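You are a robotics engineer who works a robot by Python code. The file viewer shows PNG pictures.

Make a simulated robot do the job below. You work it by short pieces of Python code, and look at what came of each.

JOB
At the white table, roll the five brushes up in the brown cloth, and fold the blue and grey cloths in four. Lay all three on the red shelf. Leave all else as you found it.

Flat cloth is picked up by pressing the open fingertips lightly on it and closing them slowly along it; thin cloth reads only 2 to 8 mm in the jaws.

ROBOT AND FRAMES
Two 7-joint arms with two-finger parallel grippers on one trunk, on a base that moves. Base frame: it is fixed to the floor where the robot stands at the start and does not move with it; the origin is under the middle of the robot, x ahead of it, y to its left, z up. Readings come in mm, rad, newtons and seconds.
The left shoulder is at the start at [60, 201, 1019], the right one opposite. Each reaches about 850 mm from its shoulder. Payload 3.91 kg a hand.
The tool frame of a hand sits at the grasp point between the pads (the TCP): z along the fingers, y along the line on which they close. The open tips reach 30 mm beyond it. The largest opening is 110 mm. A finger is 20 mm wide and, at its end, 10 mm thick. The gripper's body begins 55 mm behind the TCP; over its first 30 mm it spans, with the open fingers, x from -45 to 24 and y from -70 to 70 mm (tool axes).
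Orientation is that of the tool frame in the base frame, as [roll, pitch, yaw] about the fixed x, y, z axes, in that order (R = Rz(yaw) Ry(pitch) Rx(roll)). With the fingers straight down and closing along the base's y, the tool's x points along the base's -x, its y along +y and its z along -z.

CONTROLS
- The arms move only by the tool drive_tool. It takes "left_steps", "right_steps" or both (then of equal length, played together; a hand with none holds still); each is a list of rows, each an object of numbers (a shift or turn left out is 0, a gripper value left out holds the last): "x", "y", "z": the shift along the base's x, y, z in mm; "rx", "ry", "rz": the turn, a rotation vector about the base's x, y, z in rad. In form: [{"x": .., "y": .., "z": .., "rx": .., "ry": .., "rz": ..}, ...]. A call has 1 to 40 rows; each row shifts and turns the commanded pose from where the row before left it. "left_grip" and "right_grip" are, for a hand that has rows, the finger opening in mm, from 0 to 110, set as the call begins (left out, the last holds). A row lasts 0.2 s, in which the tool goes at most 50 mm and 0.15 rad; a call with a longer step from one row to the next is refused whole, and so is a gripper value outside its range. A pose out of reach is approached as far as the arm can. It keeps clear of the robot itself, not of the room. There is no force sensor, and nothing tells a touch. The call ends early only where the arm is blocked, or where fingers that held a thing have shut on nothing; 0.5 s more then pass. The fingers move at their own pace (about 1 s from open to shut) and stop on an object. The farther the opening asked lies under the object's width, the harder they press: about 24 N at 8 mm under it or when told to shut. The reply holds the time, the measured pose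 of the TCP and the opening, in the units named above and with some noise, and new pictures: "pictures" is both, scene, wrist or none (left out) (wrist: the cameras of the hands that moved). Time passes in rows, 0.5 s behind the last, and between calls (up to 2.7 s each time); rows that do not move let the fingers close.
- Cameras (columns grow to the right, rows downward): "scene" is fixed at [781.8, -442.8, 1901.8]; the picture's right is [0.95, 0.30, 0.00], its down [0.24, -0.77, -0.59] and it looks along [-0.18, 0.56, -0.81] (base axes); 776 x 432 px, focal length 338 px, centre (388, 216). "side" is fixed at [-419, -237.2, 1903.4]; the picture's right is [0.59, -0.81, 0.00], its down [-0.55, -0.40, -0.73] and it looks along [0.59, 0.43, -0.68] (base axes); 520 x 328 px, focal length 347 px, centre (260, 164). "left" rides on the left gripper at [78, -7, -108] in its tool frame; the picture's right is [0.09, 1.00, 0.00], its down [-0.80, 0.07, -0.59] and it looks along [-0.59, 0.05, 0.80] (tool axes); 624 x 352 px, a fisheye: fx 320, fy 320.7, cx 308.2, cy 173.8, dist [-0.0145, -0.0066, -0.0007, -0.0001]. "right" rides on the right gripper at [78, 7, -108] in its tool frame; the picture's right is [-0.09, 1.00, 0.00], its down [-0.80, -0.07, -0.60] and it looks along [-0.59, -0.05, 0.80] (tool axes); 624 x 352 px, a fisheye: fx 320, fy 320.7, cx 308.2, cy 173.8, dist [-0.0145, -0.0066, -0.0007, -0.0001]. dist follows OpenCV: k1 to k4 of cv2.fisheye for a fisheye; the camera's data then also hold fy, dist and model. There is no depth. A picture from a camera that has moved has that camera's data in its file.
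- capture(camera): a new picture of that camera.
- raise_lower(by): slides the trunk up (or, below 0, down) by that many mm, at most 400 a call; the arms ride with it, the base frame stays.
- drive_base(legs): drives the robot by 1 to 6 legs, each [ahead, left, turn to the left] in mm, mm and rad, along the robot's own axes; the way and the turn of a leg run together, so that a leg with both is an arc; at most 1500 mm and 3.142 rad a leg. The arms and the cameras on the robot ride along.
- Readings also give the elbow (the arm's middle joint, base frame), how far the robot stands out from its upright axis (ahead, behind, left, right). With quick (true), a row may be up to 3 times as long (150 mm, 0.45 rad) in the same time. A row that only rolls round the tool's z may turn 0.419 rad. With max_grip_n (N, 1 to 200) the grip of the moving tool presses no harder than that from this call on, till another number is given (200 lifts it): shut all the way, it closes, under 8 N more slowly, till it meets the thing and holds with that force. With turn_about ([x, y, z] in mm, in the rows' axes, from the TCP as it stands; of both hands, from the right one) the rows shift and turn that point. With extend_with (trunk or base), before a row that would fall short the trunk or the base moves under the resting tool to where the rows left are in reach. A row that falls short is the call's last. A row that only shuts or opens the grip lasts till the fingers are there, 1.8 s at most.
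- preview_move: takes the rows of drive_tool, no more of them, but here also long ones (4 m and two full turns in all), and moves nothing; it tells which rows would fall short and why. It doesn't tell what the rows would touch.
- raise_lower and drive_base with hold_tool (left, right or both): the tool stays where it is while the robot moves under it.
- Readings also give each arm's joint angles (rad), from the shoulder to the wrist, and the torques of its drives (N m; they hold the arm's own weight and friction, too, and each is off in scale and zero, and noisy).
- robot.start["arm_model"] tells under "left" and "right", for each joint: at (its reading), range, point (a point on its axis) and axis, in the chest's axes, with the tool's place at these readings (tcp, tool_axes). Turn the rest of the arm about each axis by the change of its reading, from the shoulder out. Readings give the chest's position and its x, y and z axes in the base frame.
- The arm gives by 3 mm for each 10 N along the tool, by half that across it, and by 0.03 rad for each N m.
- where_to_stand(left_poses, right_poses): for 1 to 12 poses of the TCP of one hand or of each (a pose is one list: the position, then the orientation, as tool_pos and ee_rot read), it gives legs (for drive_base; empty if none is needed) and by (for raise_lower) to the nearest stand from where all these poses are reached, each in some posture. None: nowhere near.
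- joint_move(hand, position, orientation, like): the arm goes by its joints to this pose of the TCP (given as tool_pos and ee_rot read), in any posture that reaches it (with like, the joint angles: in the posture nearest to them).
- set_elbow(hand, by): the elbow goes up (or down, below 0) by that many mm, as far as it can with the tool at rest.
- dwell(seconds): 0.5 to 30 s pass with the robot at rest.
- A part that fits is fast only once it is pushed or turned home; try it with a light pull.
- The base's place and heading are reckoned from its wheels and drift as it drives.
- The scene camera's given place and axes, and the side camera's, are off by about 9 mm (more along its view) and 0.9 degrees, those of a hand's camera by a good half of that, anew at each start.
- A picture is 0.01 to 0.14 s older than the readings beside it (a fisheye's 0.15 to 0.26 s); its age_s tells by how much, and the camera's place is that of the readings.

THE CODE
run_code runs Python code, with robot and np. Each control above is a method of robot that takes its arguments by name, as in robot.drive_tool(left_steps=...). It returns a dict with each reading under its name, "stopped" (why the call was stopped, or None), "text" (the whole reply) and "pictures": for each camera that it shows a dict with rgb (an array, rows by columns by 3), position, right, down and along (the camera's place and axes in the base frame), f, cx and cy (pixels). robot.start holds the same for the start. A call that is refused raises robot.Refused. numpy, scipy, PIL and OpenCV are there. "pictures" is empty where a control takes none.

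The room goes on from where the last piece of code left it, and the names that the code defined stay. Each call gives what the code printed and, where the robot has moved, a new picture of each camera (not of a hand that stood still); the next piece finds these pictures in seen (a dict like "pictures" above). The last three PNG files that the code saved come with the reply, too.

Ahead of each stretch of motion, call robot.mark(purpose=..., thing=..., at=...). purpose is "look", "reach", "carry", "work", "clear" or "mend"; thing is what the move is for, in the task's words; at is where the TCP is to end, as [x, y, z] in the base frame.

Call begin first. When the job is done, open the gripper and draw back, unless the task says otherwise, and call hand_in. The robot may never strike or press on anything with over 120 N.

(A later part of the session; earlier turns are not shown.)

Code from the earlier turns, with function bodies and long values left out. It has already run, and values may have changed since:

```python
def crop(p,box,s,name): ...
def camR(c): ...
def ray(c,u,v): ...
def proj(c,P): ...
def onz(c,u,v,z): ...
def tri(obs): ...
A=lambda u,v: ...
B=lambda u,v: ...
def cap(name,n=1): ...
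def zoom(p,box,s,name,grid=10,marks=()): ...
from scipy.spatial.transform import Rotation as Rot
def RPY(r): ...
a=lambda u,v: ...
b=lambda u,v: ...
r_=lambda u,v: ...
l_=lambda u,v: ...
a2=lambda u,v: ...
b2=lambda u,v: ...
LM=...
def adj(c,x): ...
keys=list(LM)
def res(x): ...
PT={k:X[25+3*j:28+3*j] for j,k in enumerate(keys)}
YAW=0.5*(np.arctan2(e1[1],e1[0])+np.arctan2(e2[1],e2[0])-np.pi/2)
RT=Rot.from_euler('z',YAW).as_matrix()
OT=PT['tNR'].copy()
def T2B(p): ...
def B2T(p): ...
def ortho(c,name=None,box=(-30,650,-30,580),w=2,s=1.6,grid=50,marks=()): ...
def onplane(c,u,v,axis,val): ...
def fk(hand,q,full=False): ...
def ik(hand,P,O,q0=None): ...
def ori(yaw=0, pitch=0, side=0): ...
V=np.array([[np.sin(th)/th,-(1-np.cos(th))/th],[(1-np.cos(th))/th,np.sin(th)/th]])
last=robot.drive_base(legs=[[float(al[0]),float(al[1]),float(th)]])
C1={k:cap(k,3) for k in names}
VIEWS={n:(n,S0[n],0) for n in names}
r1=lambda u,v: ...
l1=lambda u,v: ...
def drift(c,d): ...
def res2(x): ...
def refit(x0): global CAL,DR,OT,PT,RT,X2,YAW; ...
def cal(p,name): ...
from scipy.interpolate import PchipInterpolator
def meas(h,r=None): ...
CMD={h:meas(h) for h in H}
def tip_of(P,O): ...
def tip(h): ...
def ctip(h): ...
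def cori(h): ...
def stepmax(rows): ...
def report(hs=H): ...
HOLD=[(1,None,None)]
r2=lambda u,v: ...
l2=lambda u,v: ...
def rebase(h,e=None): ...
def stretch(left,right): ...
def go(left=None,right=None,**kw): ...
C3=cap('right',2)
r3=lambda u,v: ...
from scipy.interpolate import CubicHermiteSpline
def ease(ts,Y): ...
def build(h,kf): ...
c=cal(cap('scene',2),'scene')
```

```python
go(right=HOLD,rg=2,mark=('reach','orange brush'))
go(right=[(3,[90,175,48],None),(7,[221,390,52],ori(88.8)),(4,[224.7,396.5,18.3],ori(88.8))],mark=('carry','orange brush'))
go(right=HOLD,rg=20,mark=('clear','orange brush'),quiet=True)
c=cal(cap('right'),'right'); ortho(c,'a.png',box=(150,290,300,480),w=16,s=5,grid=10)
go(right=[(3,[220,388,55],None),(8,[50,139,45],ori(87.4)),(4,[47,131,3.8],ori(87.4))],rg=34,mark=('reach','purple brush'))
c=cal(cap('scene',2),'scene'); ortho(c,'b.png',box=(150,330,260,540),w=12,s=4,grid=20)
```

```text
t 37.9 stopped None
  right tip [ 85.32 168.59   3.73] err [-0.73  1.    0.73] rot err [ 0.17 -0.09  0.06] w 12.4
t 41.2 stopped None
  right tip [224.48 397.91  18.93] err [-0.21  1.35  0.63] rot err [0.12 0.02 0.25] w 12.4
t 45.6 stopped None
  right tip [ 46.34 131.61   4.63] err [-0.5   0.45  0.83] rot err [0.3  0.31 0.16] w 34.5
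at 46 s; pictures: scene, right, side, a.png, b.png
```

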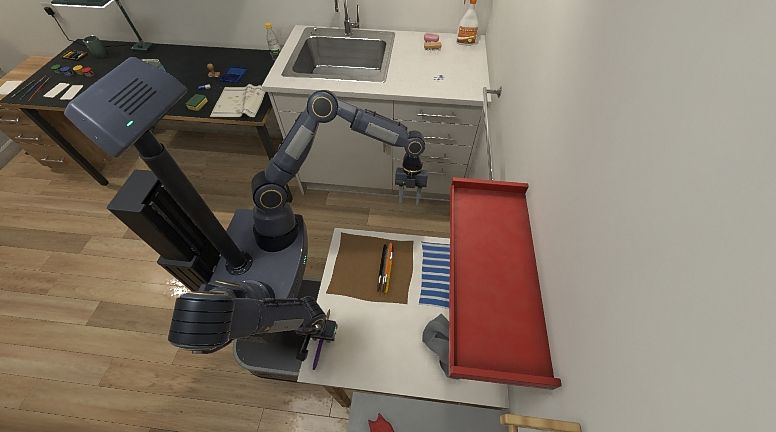

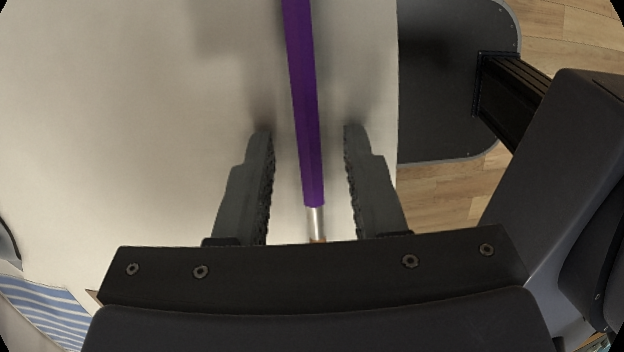

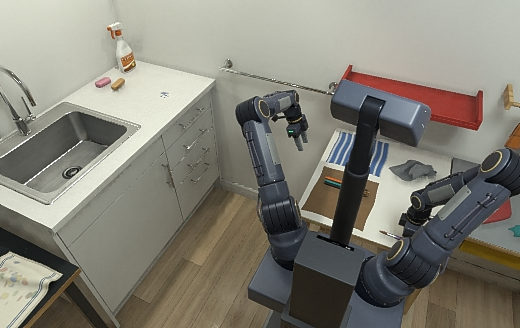

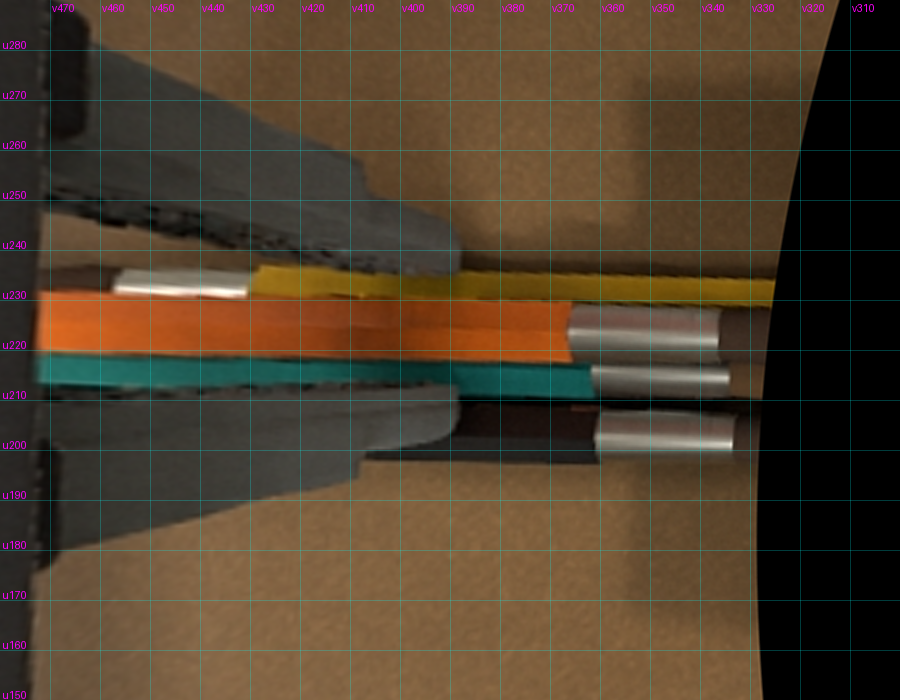

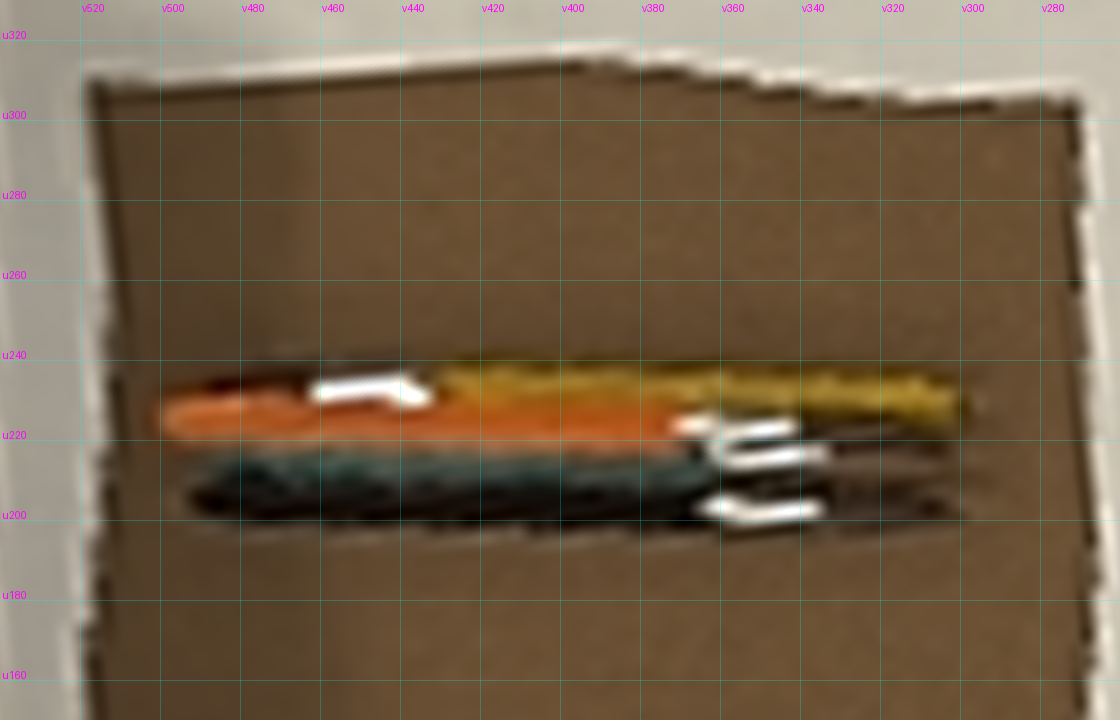

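```python
go(right=HOLD,rg=2,mark=('reach','purple brush'))
go(right=[(3,[52,139,50],None),(8,[206,389,58],ori(88.8)),(4,[210.8,396,28.7],ori(88.8))],mark=('carry','purple brush'))
go(right=HOLD,rg=20,mark=('clear','purple brush'),quiet=True)
c=cal(cap('right'),'right'); ortho(c,'a.png',box=(150,290,300,480),w=20,s=5,grid=10)
c=cal(cap('scene',2),'scene'); ortho(c,'b.png',box=(0,400,240,560),w=2,s=2.6,grid=20)
ortho(cal(C1['left'],'left'),'c.png',box=(200,400,240,560),w=1.5,s=3.5,grid=10)
```

```text
t 46.5 stopped None
  right tip [ 46.28 131.83   4.23] err [-0.56  0.67  0.43] rot err [0.3  0.31 0.16] w 12.4
t 50.1 stopped None
  right tip [210.24 396.95  29.13] err [-0.55  1.01  0.43] rot err [-0.11  0.03 -0.15] w 12.4
at 51 s; pictures: scene, right, side, a.png, b.png, c.png
```

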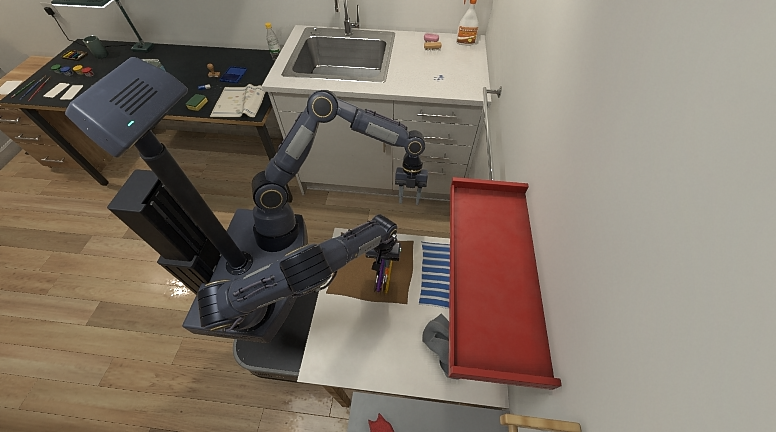

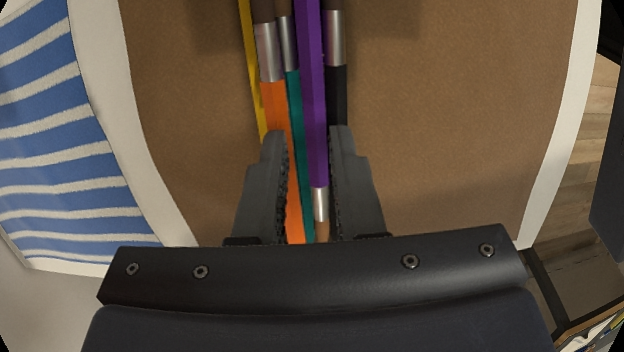

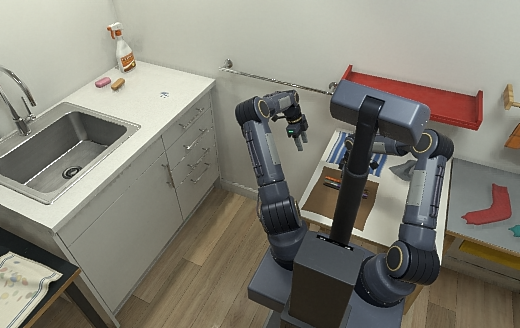

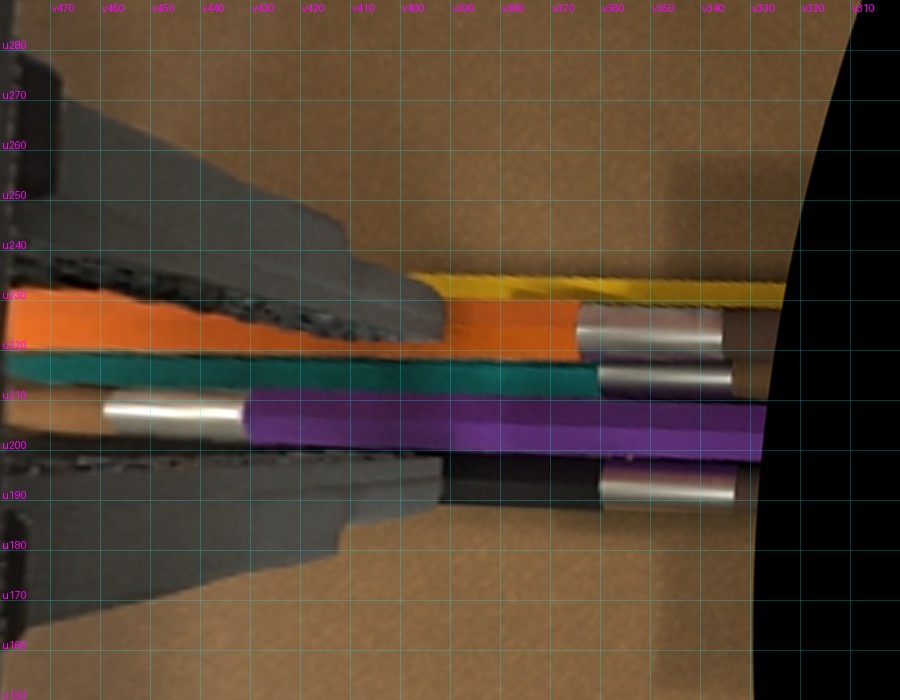

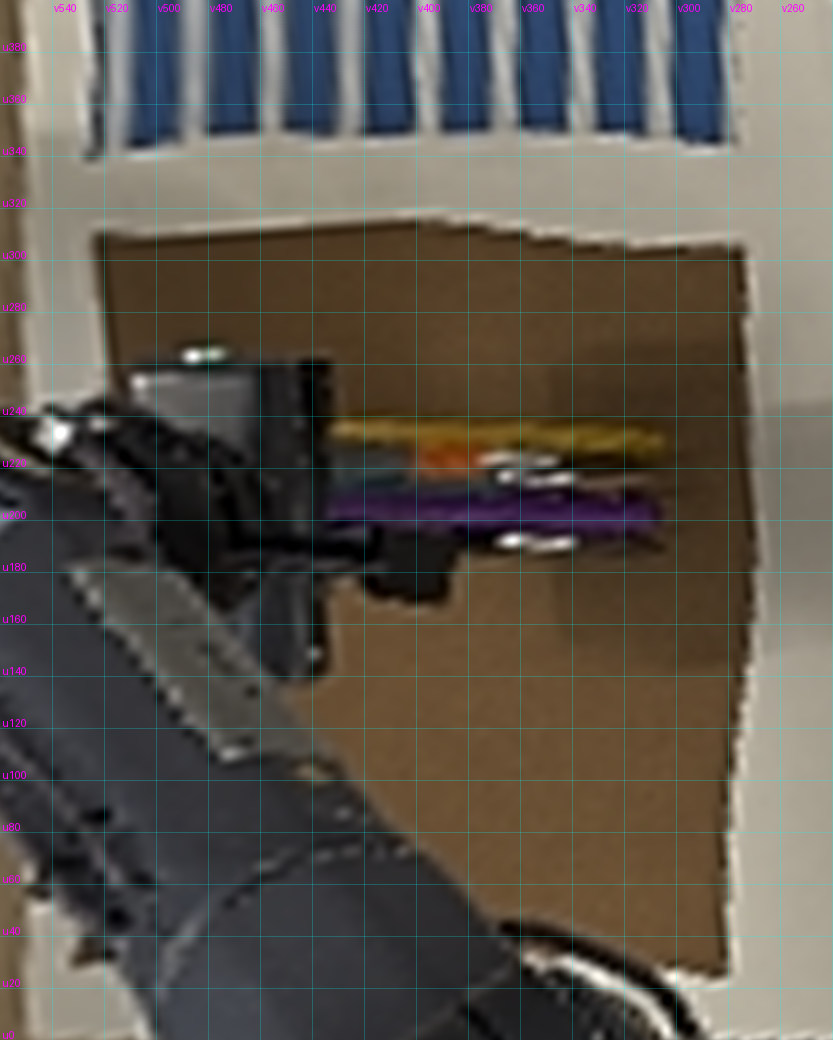

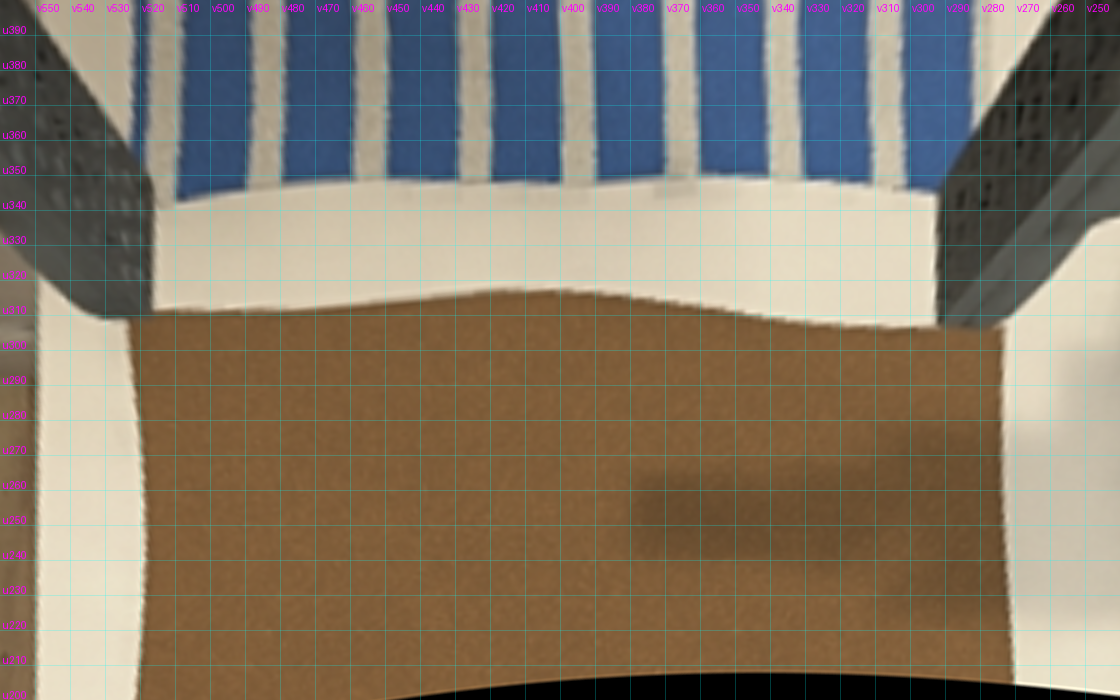

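```python
kl=[(3,[284,600,105],ori(-90,0,-17)),(6,[294,497,40],ori(-91)),(4,[292,492,1.0],ori(-91))]
kr=[(3,[216,392,58],None),(6,[287,309,40],ori(89)),(4,[289,305,0.5],ori(89))]
go(kl,kr,lg=42,rg=42,mark=('reach','brown cloth'))
def look(box=(0,420,220,580),w=2,s=2.4,grid=20,cams=('left','right'),z=2):
    global V
    V={n:cal(cap(n,2),n) for n in ('scene',)+tuple(cams)}
    ortho(V['scene'],'a.png',box=box,w=w,s=s,grid=grid)
    for n,f in zip(cams,('b.png','c.png')):
        if n=='side': zoom(V[n],(280,100,480,260),5,f,20)
        else: zoom(V[n],(0,0,624,260),z,f,20)
look()
print(last['left_joint torques'],last['right_joint torques'])
```

```text
t 54.2 stopped None
  left tip [291.82 491.75   3.23] err [-0.07 -0.1   2.23] rot err [-0.28  0.21 -0.15] w 42.0
  right tip [288.22 305.76   3.93] err [-0.79  0.55  3.43] rot err [ 0.4  -0.03  0.17] w 42.8
[-5.93, -11.56, 2.22, -2.93, -0.07, 0.0, 0.1] [-4.24, -11.8, 1.72, -3.24, -0.16, -0.14, -0.18]
at 54 s; pictures: scene, right, left, side, a.png, b.png, c.png
```

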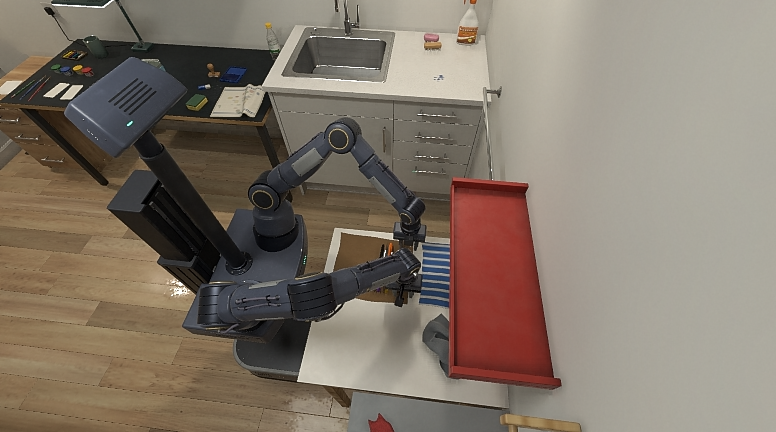

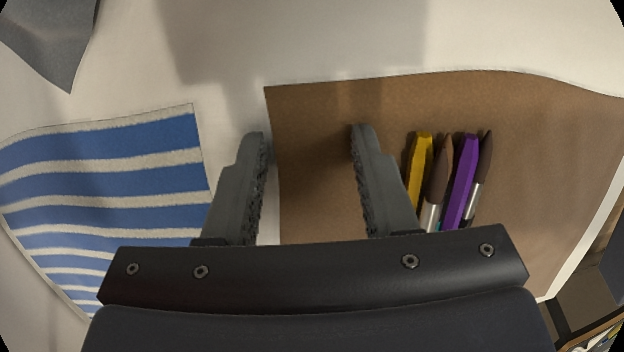

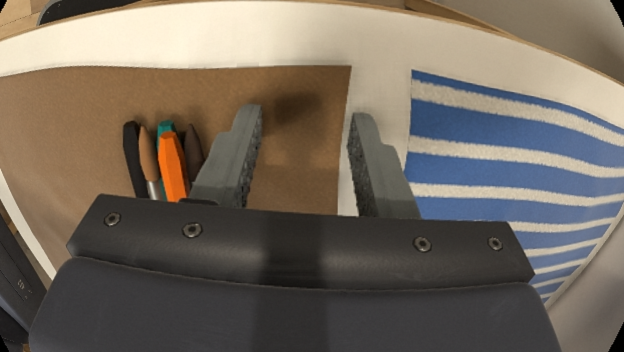

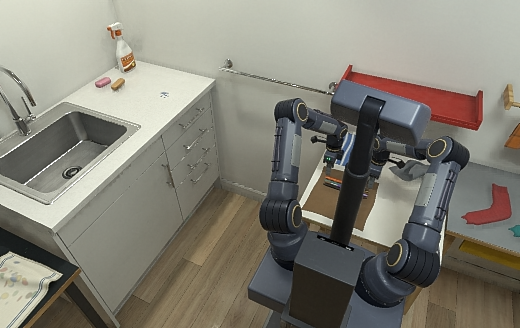

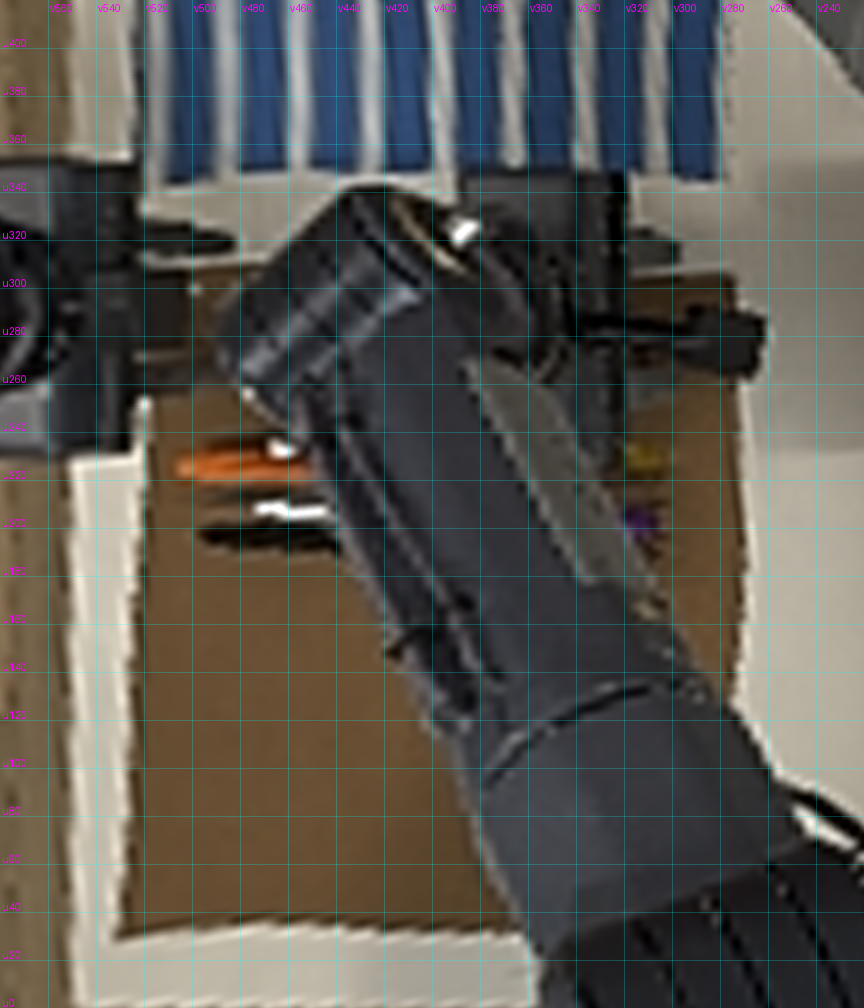

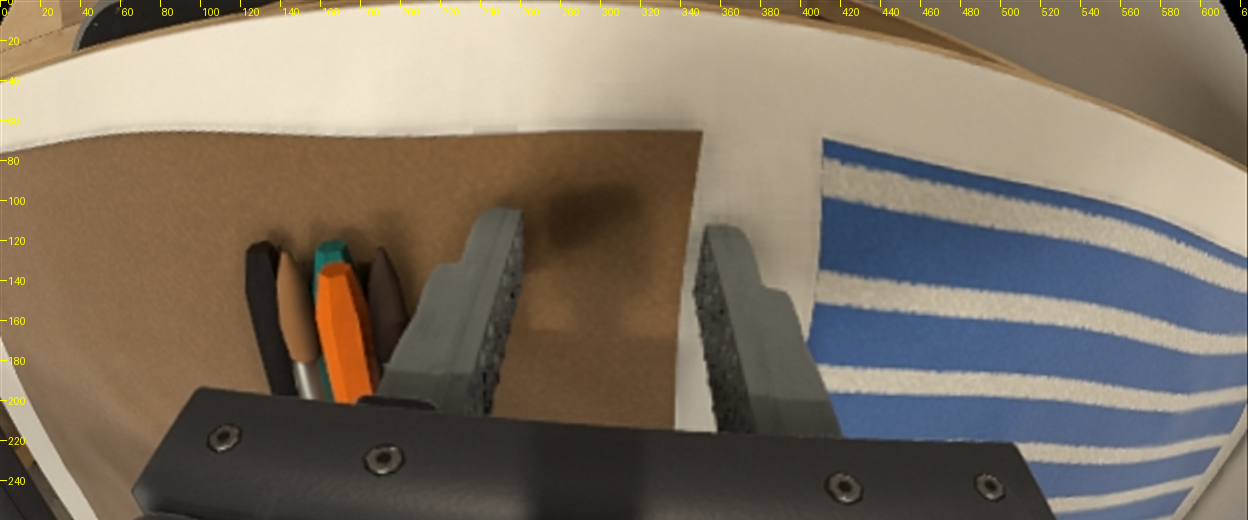

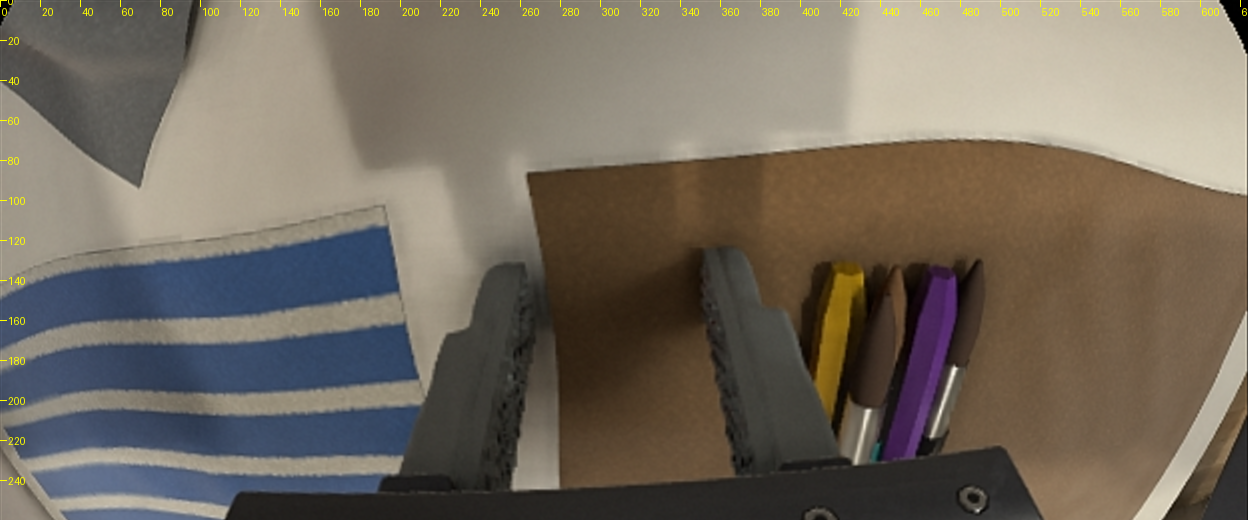

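```python
go([(6,[274,492,1.2],None)],[(6,[271,305,1.2],None)],lg=0,rg=0,max_grip_n=20,mark=('work','brown cloth'))
look(box=(120,400,240,560))
```

```text
t 55.8 stopped None
  left tip [274.95 491.57   3.33] err [ 1.06 -0.31  2.13] rot err [-0.23  0.21  0.08] w 2.4
  right tip [270.37 305.91   3.93] err [-0.58  0.82  2.73] rot err [0.17 0.09 0.28] w 2.4
at 56 s; pictures: scene, right, left, side, a.png, b.png, c.png
```

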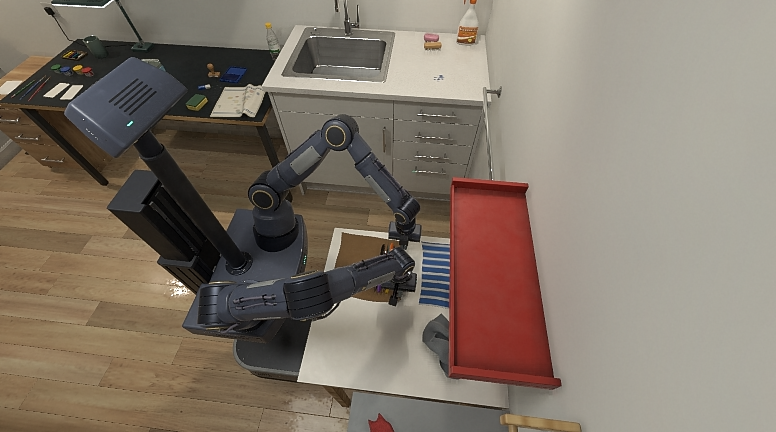

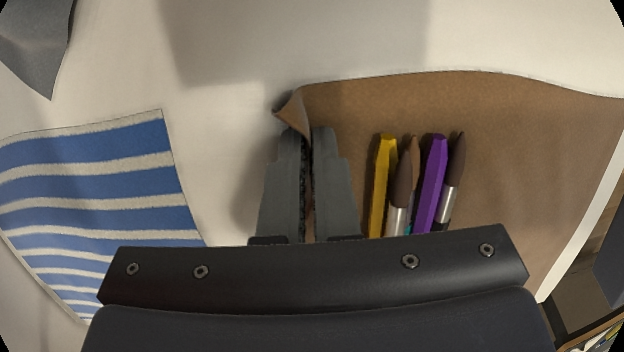

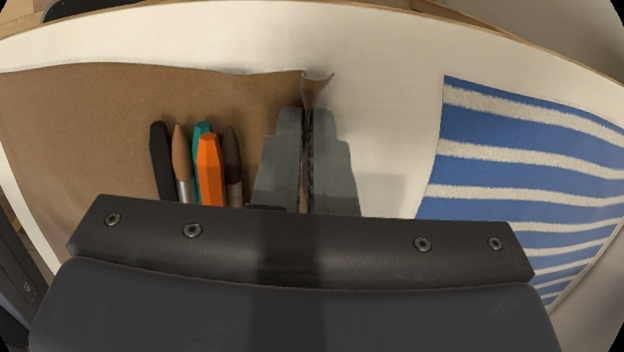

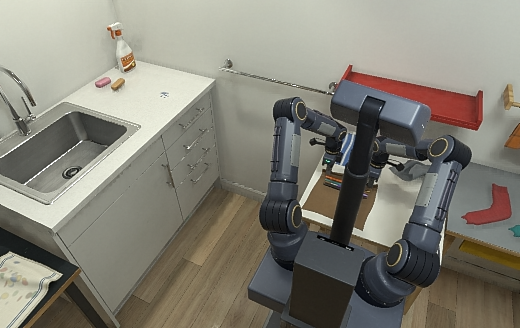

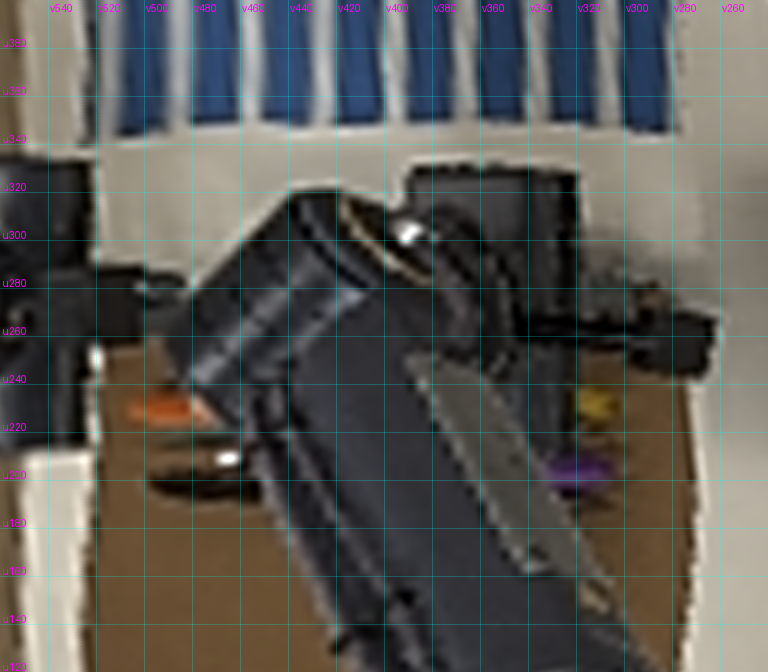

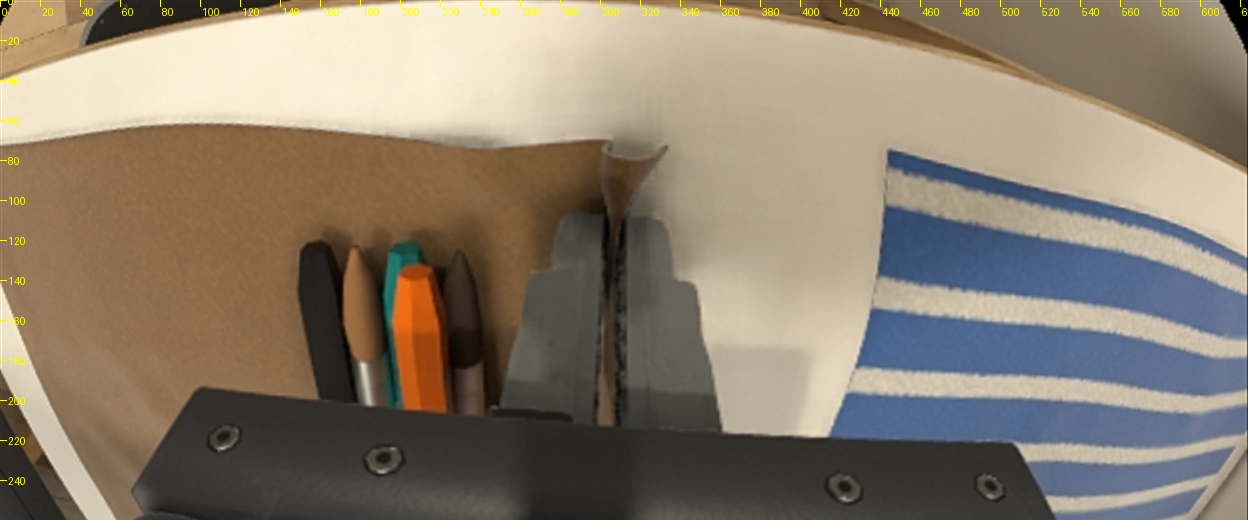

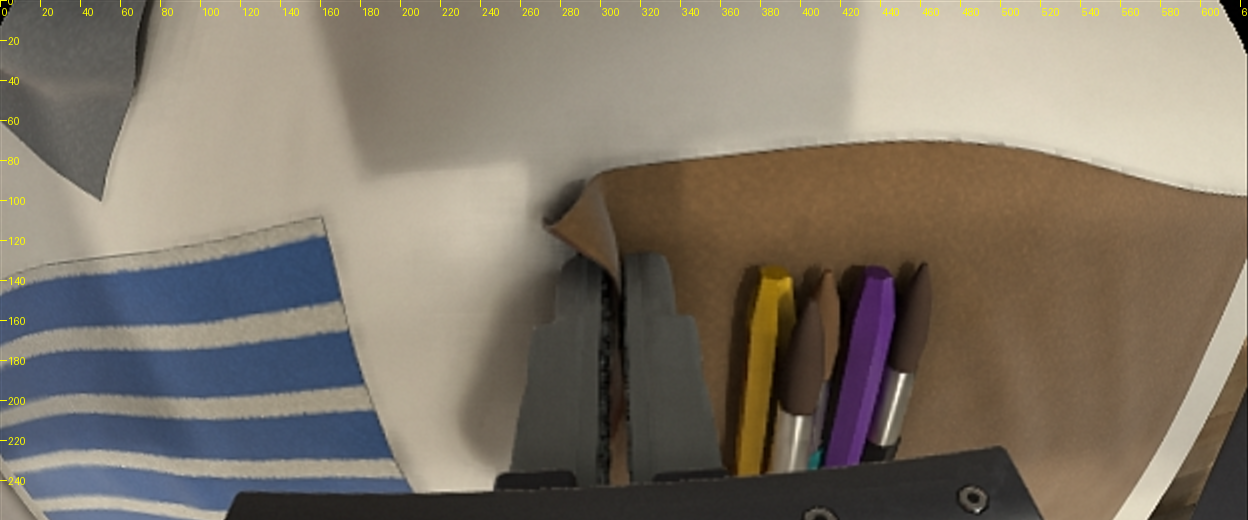

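```python
def both(path,vl,vr,dl=0,yl=-91,yr=89):
    kl=[(n,[u+dl,vl,w],ori(yl,p)) for n,u,w,p in path]; kr=[(n,[u,vr,w],ori(yr,p)) for n,u,w,p in path]; return kl,kr
kl,kr=both([(3,260,25,5),(3,238,42,15),(3,212,44,26),(4,186,34,38)],492,305,3.5)
go(kl,kr,preview=True)
go(kl,kr,mark=('work','brown cloth'))
look(box=(80,360,240,560),s=3)
print(last['left_joint angles'],last['right_joint angles'])
```

```text
{'left': (np.float64(11.4), np.float64(0.068)), 'right': (np.float64(11.4), np.float64(0.068))} 13
every row is in reach
t 58.9 stopped None
  left tip [188.92 492.1   33.99] err [-0.6   0.11 -0.01] rot err [-0.04 -0.02  0.04] w 2.4
  right tip [185.47 305.14  33.82] err [-0.44  0.07 -0.11] rot err [0.07 0.2  0.13] w 2.4
[-0.262, 0.55, -0.108, 2.386, -2.438, 0.539, 0.887] [-0.757, 0.764, -0.18, 2.213, -1.963, 0.543, 0.885]
at 59 s; pictures: scene, right, left, side, a.png, b.png, c.png
```

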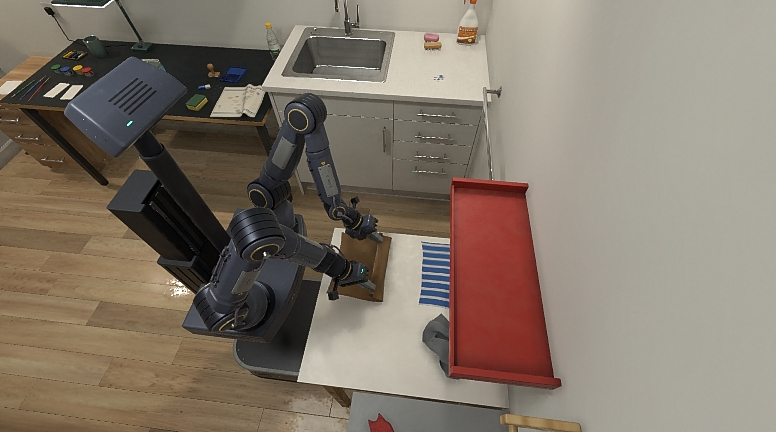

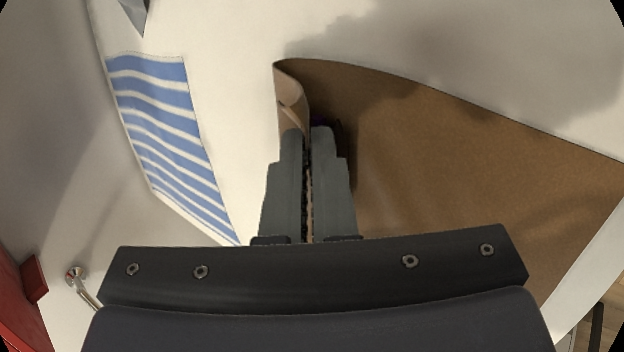

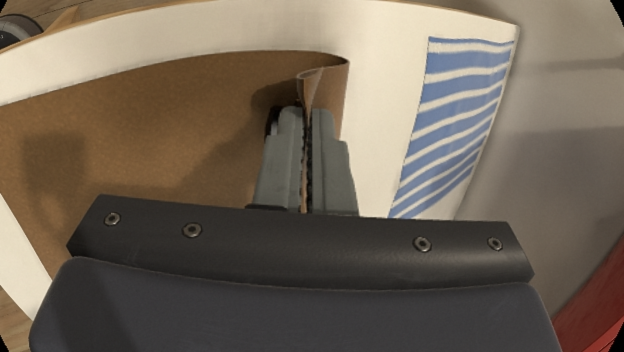

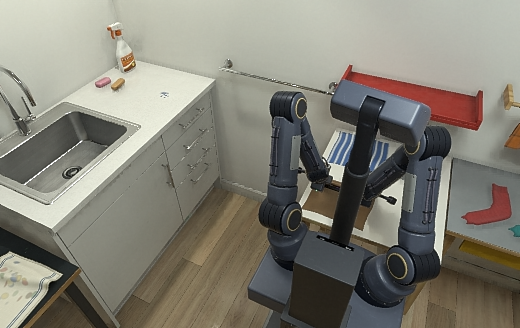

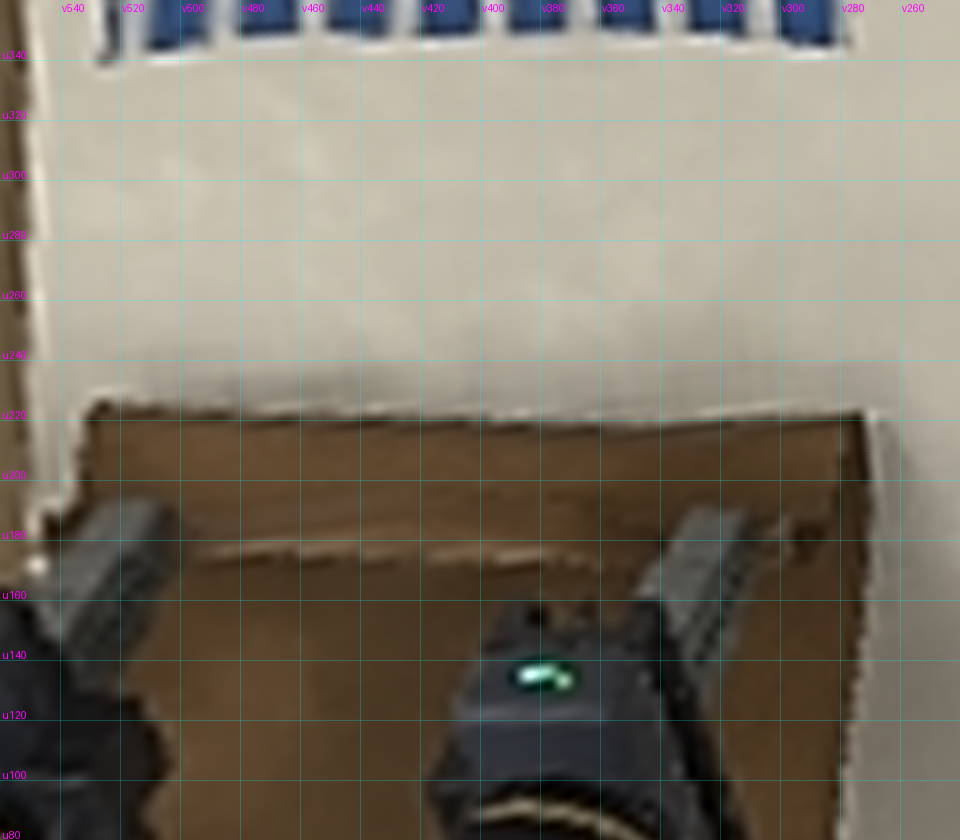

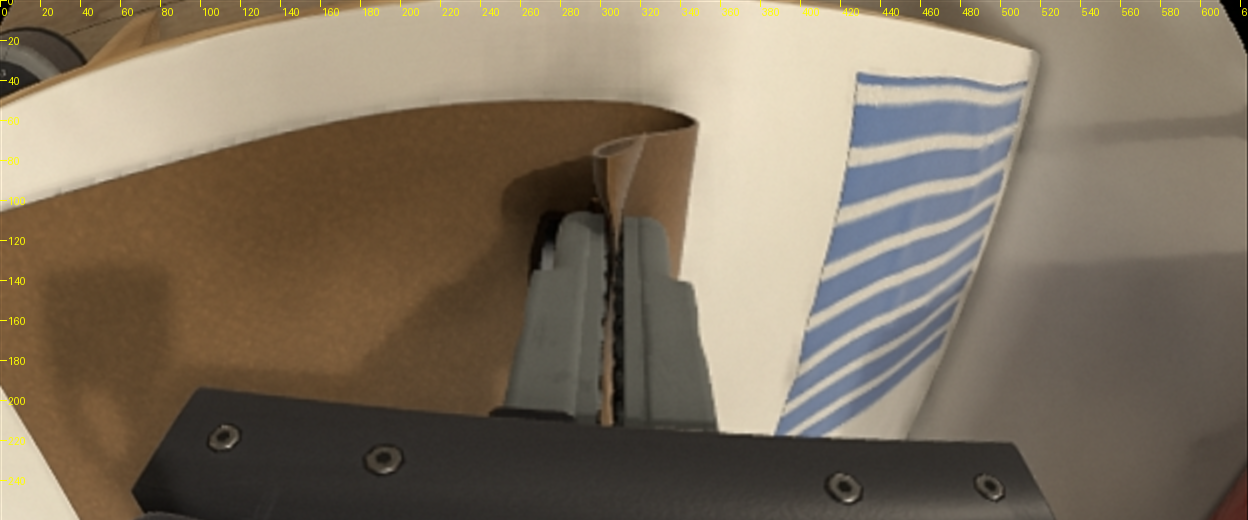

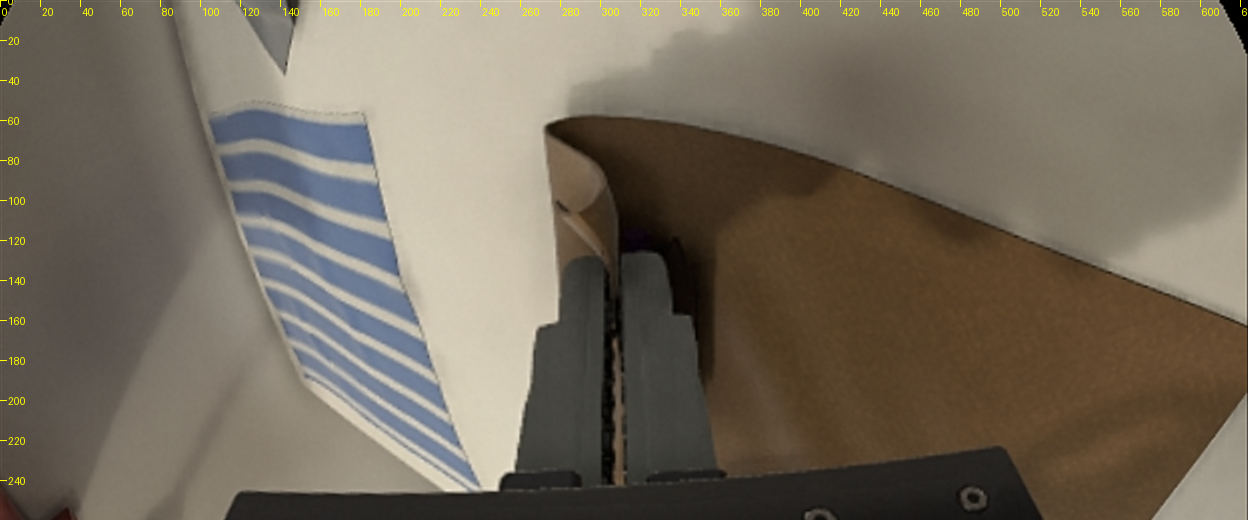

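```python
zoom(V['right'],(250,40,400,240),6,'b.png',10);zoom(V['left'],(230,40,380,220),6,'c.png',10)
print(onplane(V['right'],338,119,2,9),onplane(V['right'],318,116,2,9),onplane(V['right'],318,116,2,20),onplane(V['left'],272,108,2,9),onplane(V['left'],268,130,2,9))
print(onplane(V['scene'],328,293,2,3))
ortho(V['scene'],'a.png',box=(-20,260,240,560),w=3,s=3,grid=20)
```

```text
[182.36 301.39   9.  ] [195.87 302.64   9.  ] [187.24 295.77  20.  ] [186.  492.6   9. ] [183.58 479.83   9.  ]
[ 33.19 280.89   3.  ]
at 59 s; pictures: b.png, c.png, a.png
```

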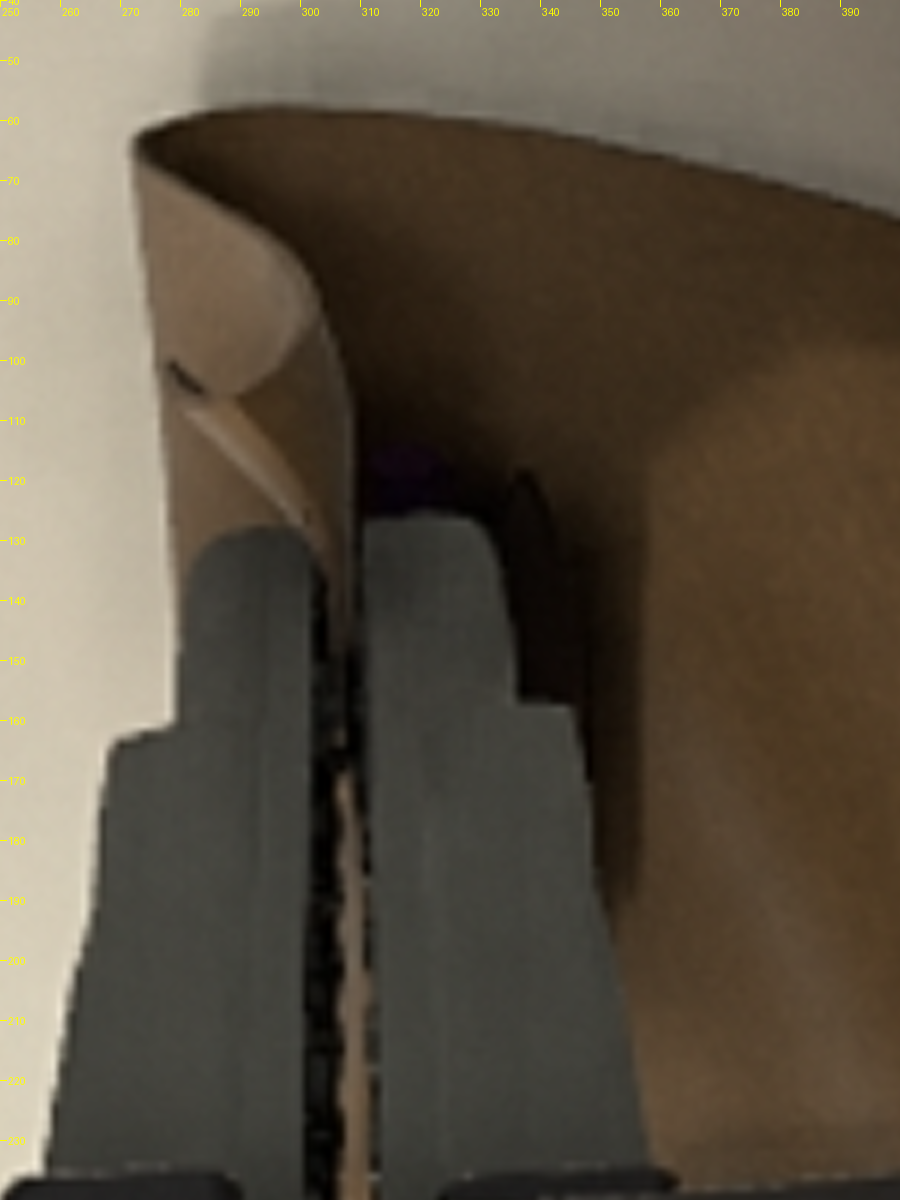

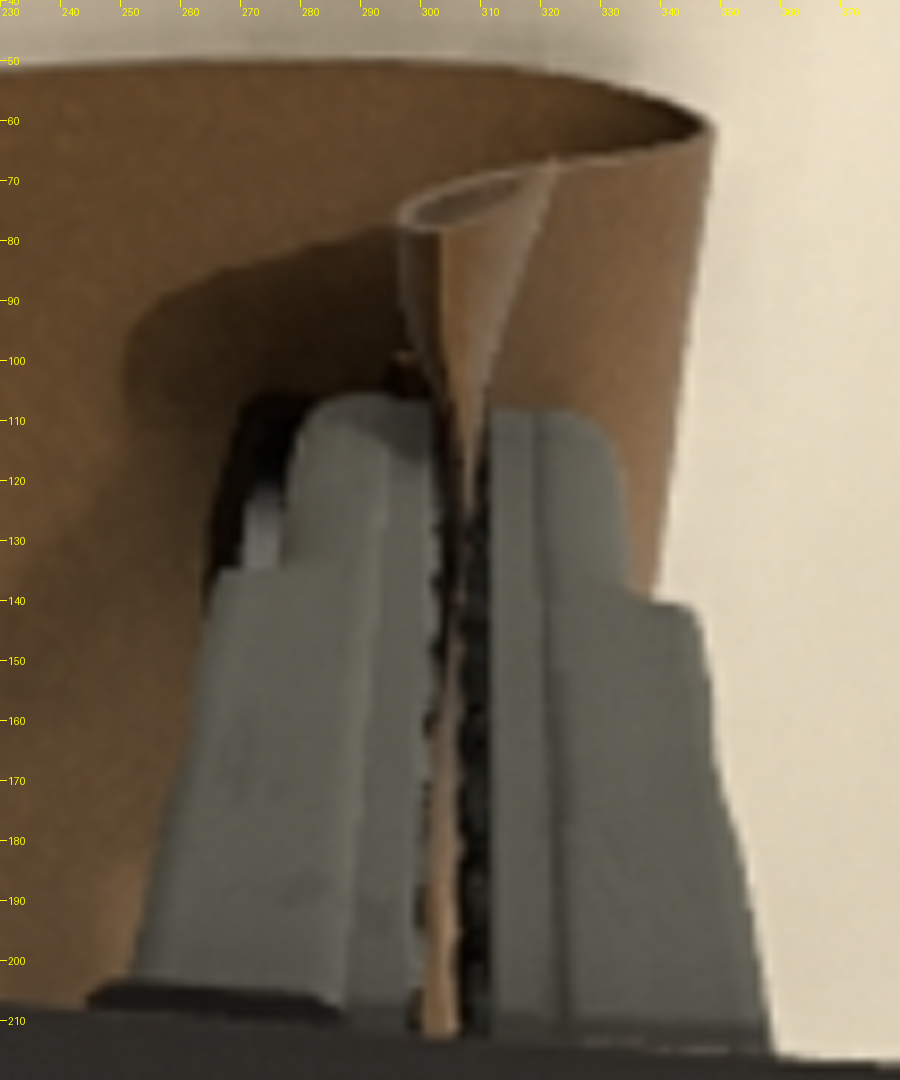

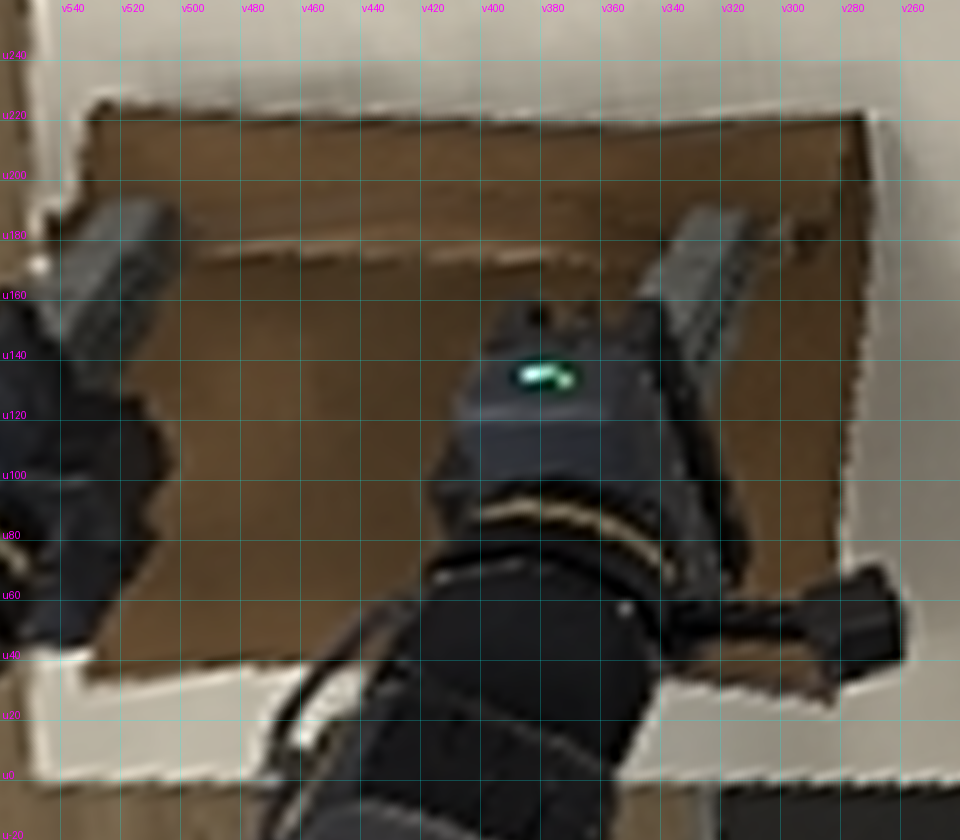

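```python
kl,kr=both([(3,175,28,42)],492,305,3.5)
go(kl,kr,mark=('work','brown cloth'))
go(HOLD,HOLD,lg=14,rg=14,mark=('clear','brown cloth'),quiet=True)
kl,kr=both([(4,145,55,35),(6,100,55,12)],492,305,3.5)
go(kl,kr,lg=28,rg=28,mark=('reach','near edge of the brown cloth'))
look(box=(0,280,240,560),s=3)
```

```text
t 60.1 stopped None
  left tip [178.65 491.31  28.02] err [ 0.16 -0.5   0.03] rot err [-0.5   0.03 -0.01] w 2.4
  right tip [174.17 305.84  28.57] err [-0.86  0.72  0.53] rot err [ 0.13 -0.09  0.2 ] w 2.4
t 63.3 stopped None
  left tip [103.24 491.48  55.55] err [-0.12 -0.31  0.58] rot err [-0.43  0.28  0.11] w 28.3
  right tip [ 99.1  306.18  55.48] err [-0.91  1.07  0.48] rot err [ 0.19 -0.01  0.15] w 28.3
at 63 s; pictures: scene, right, left, side, a.png, b.png, c.png
```

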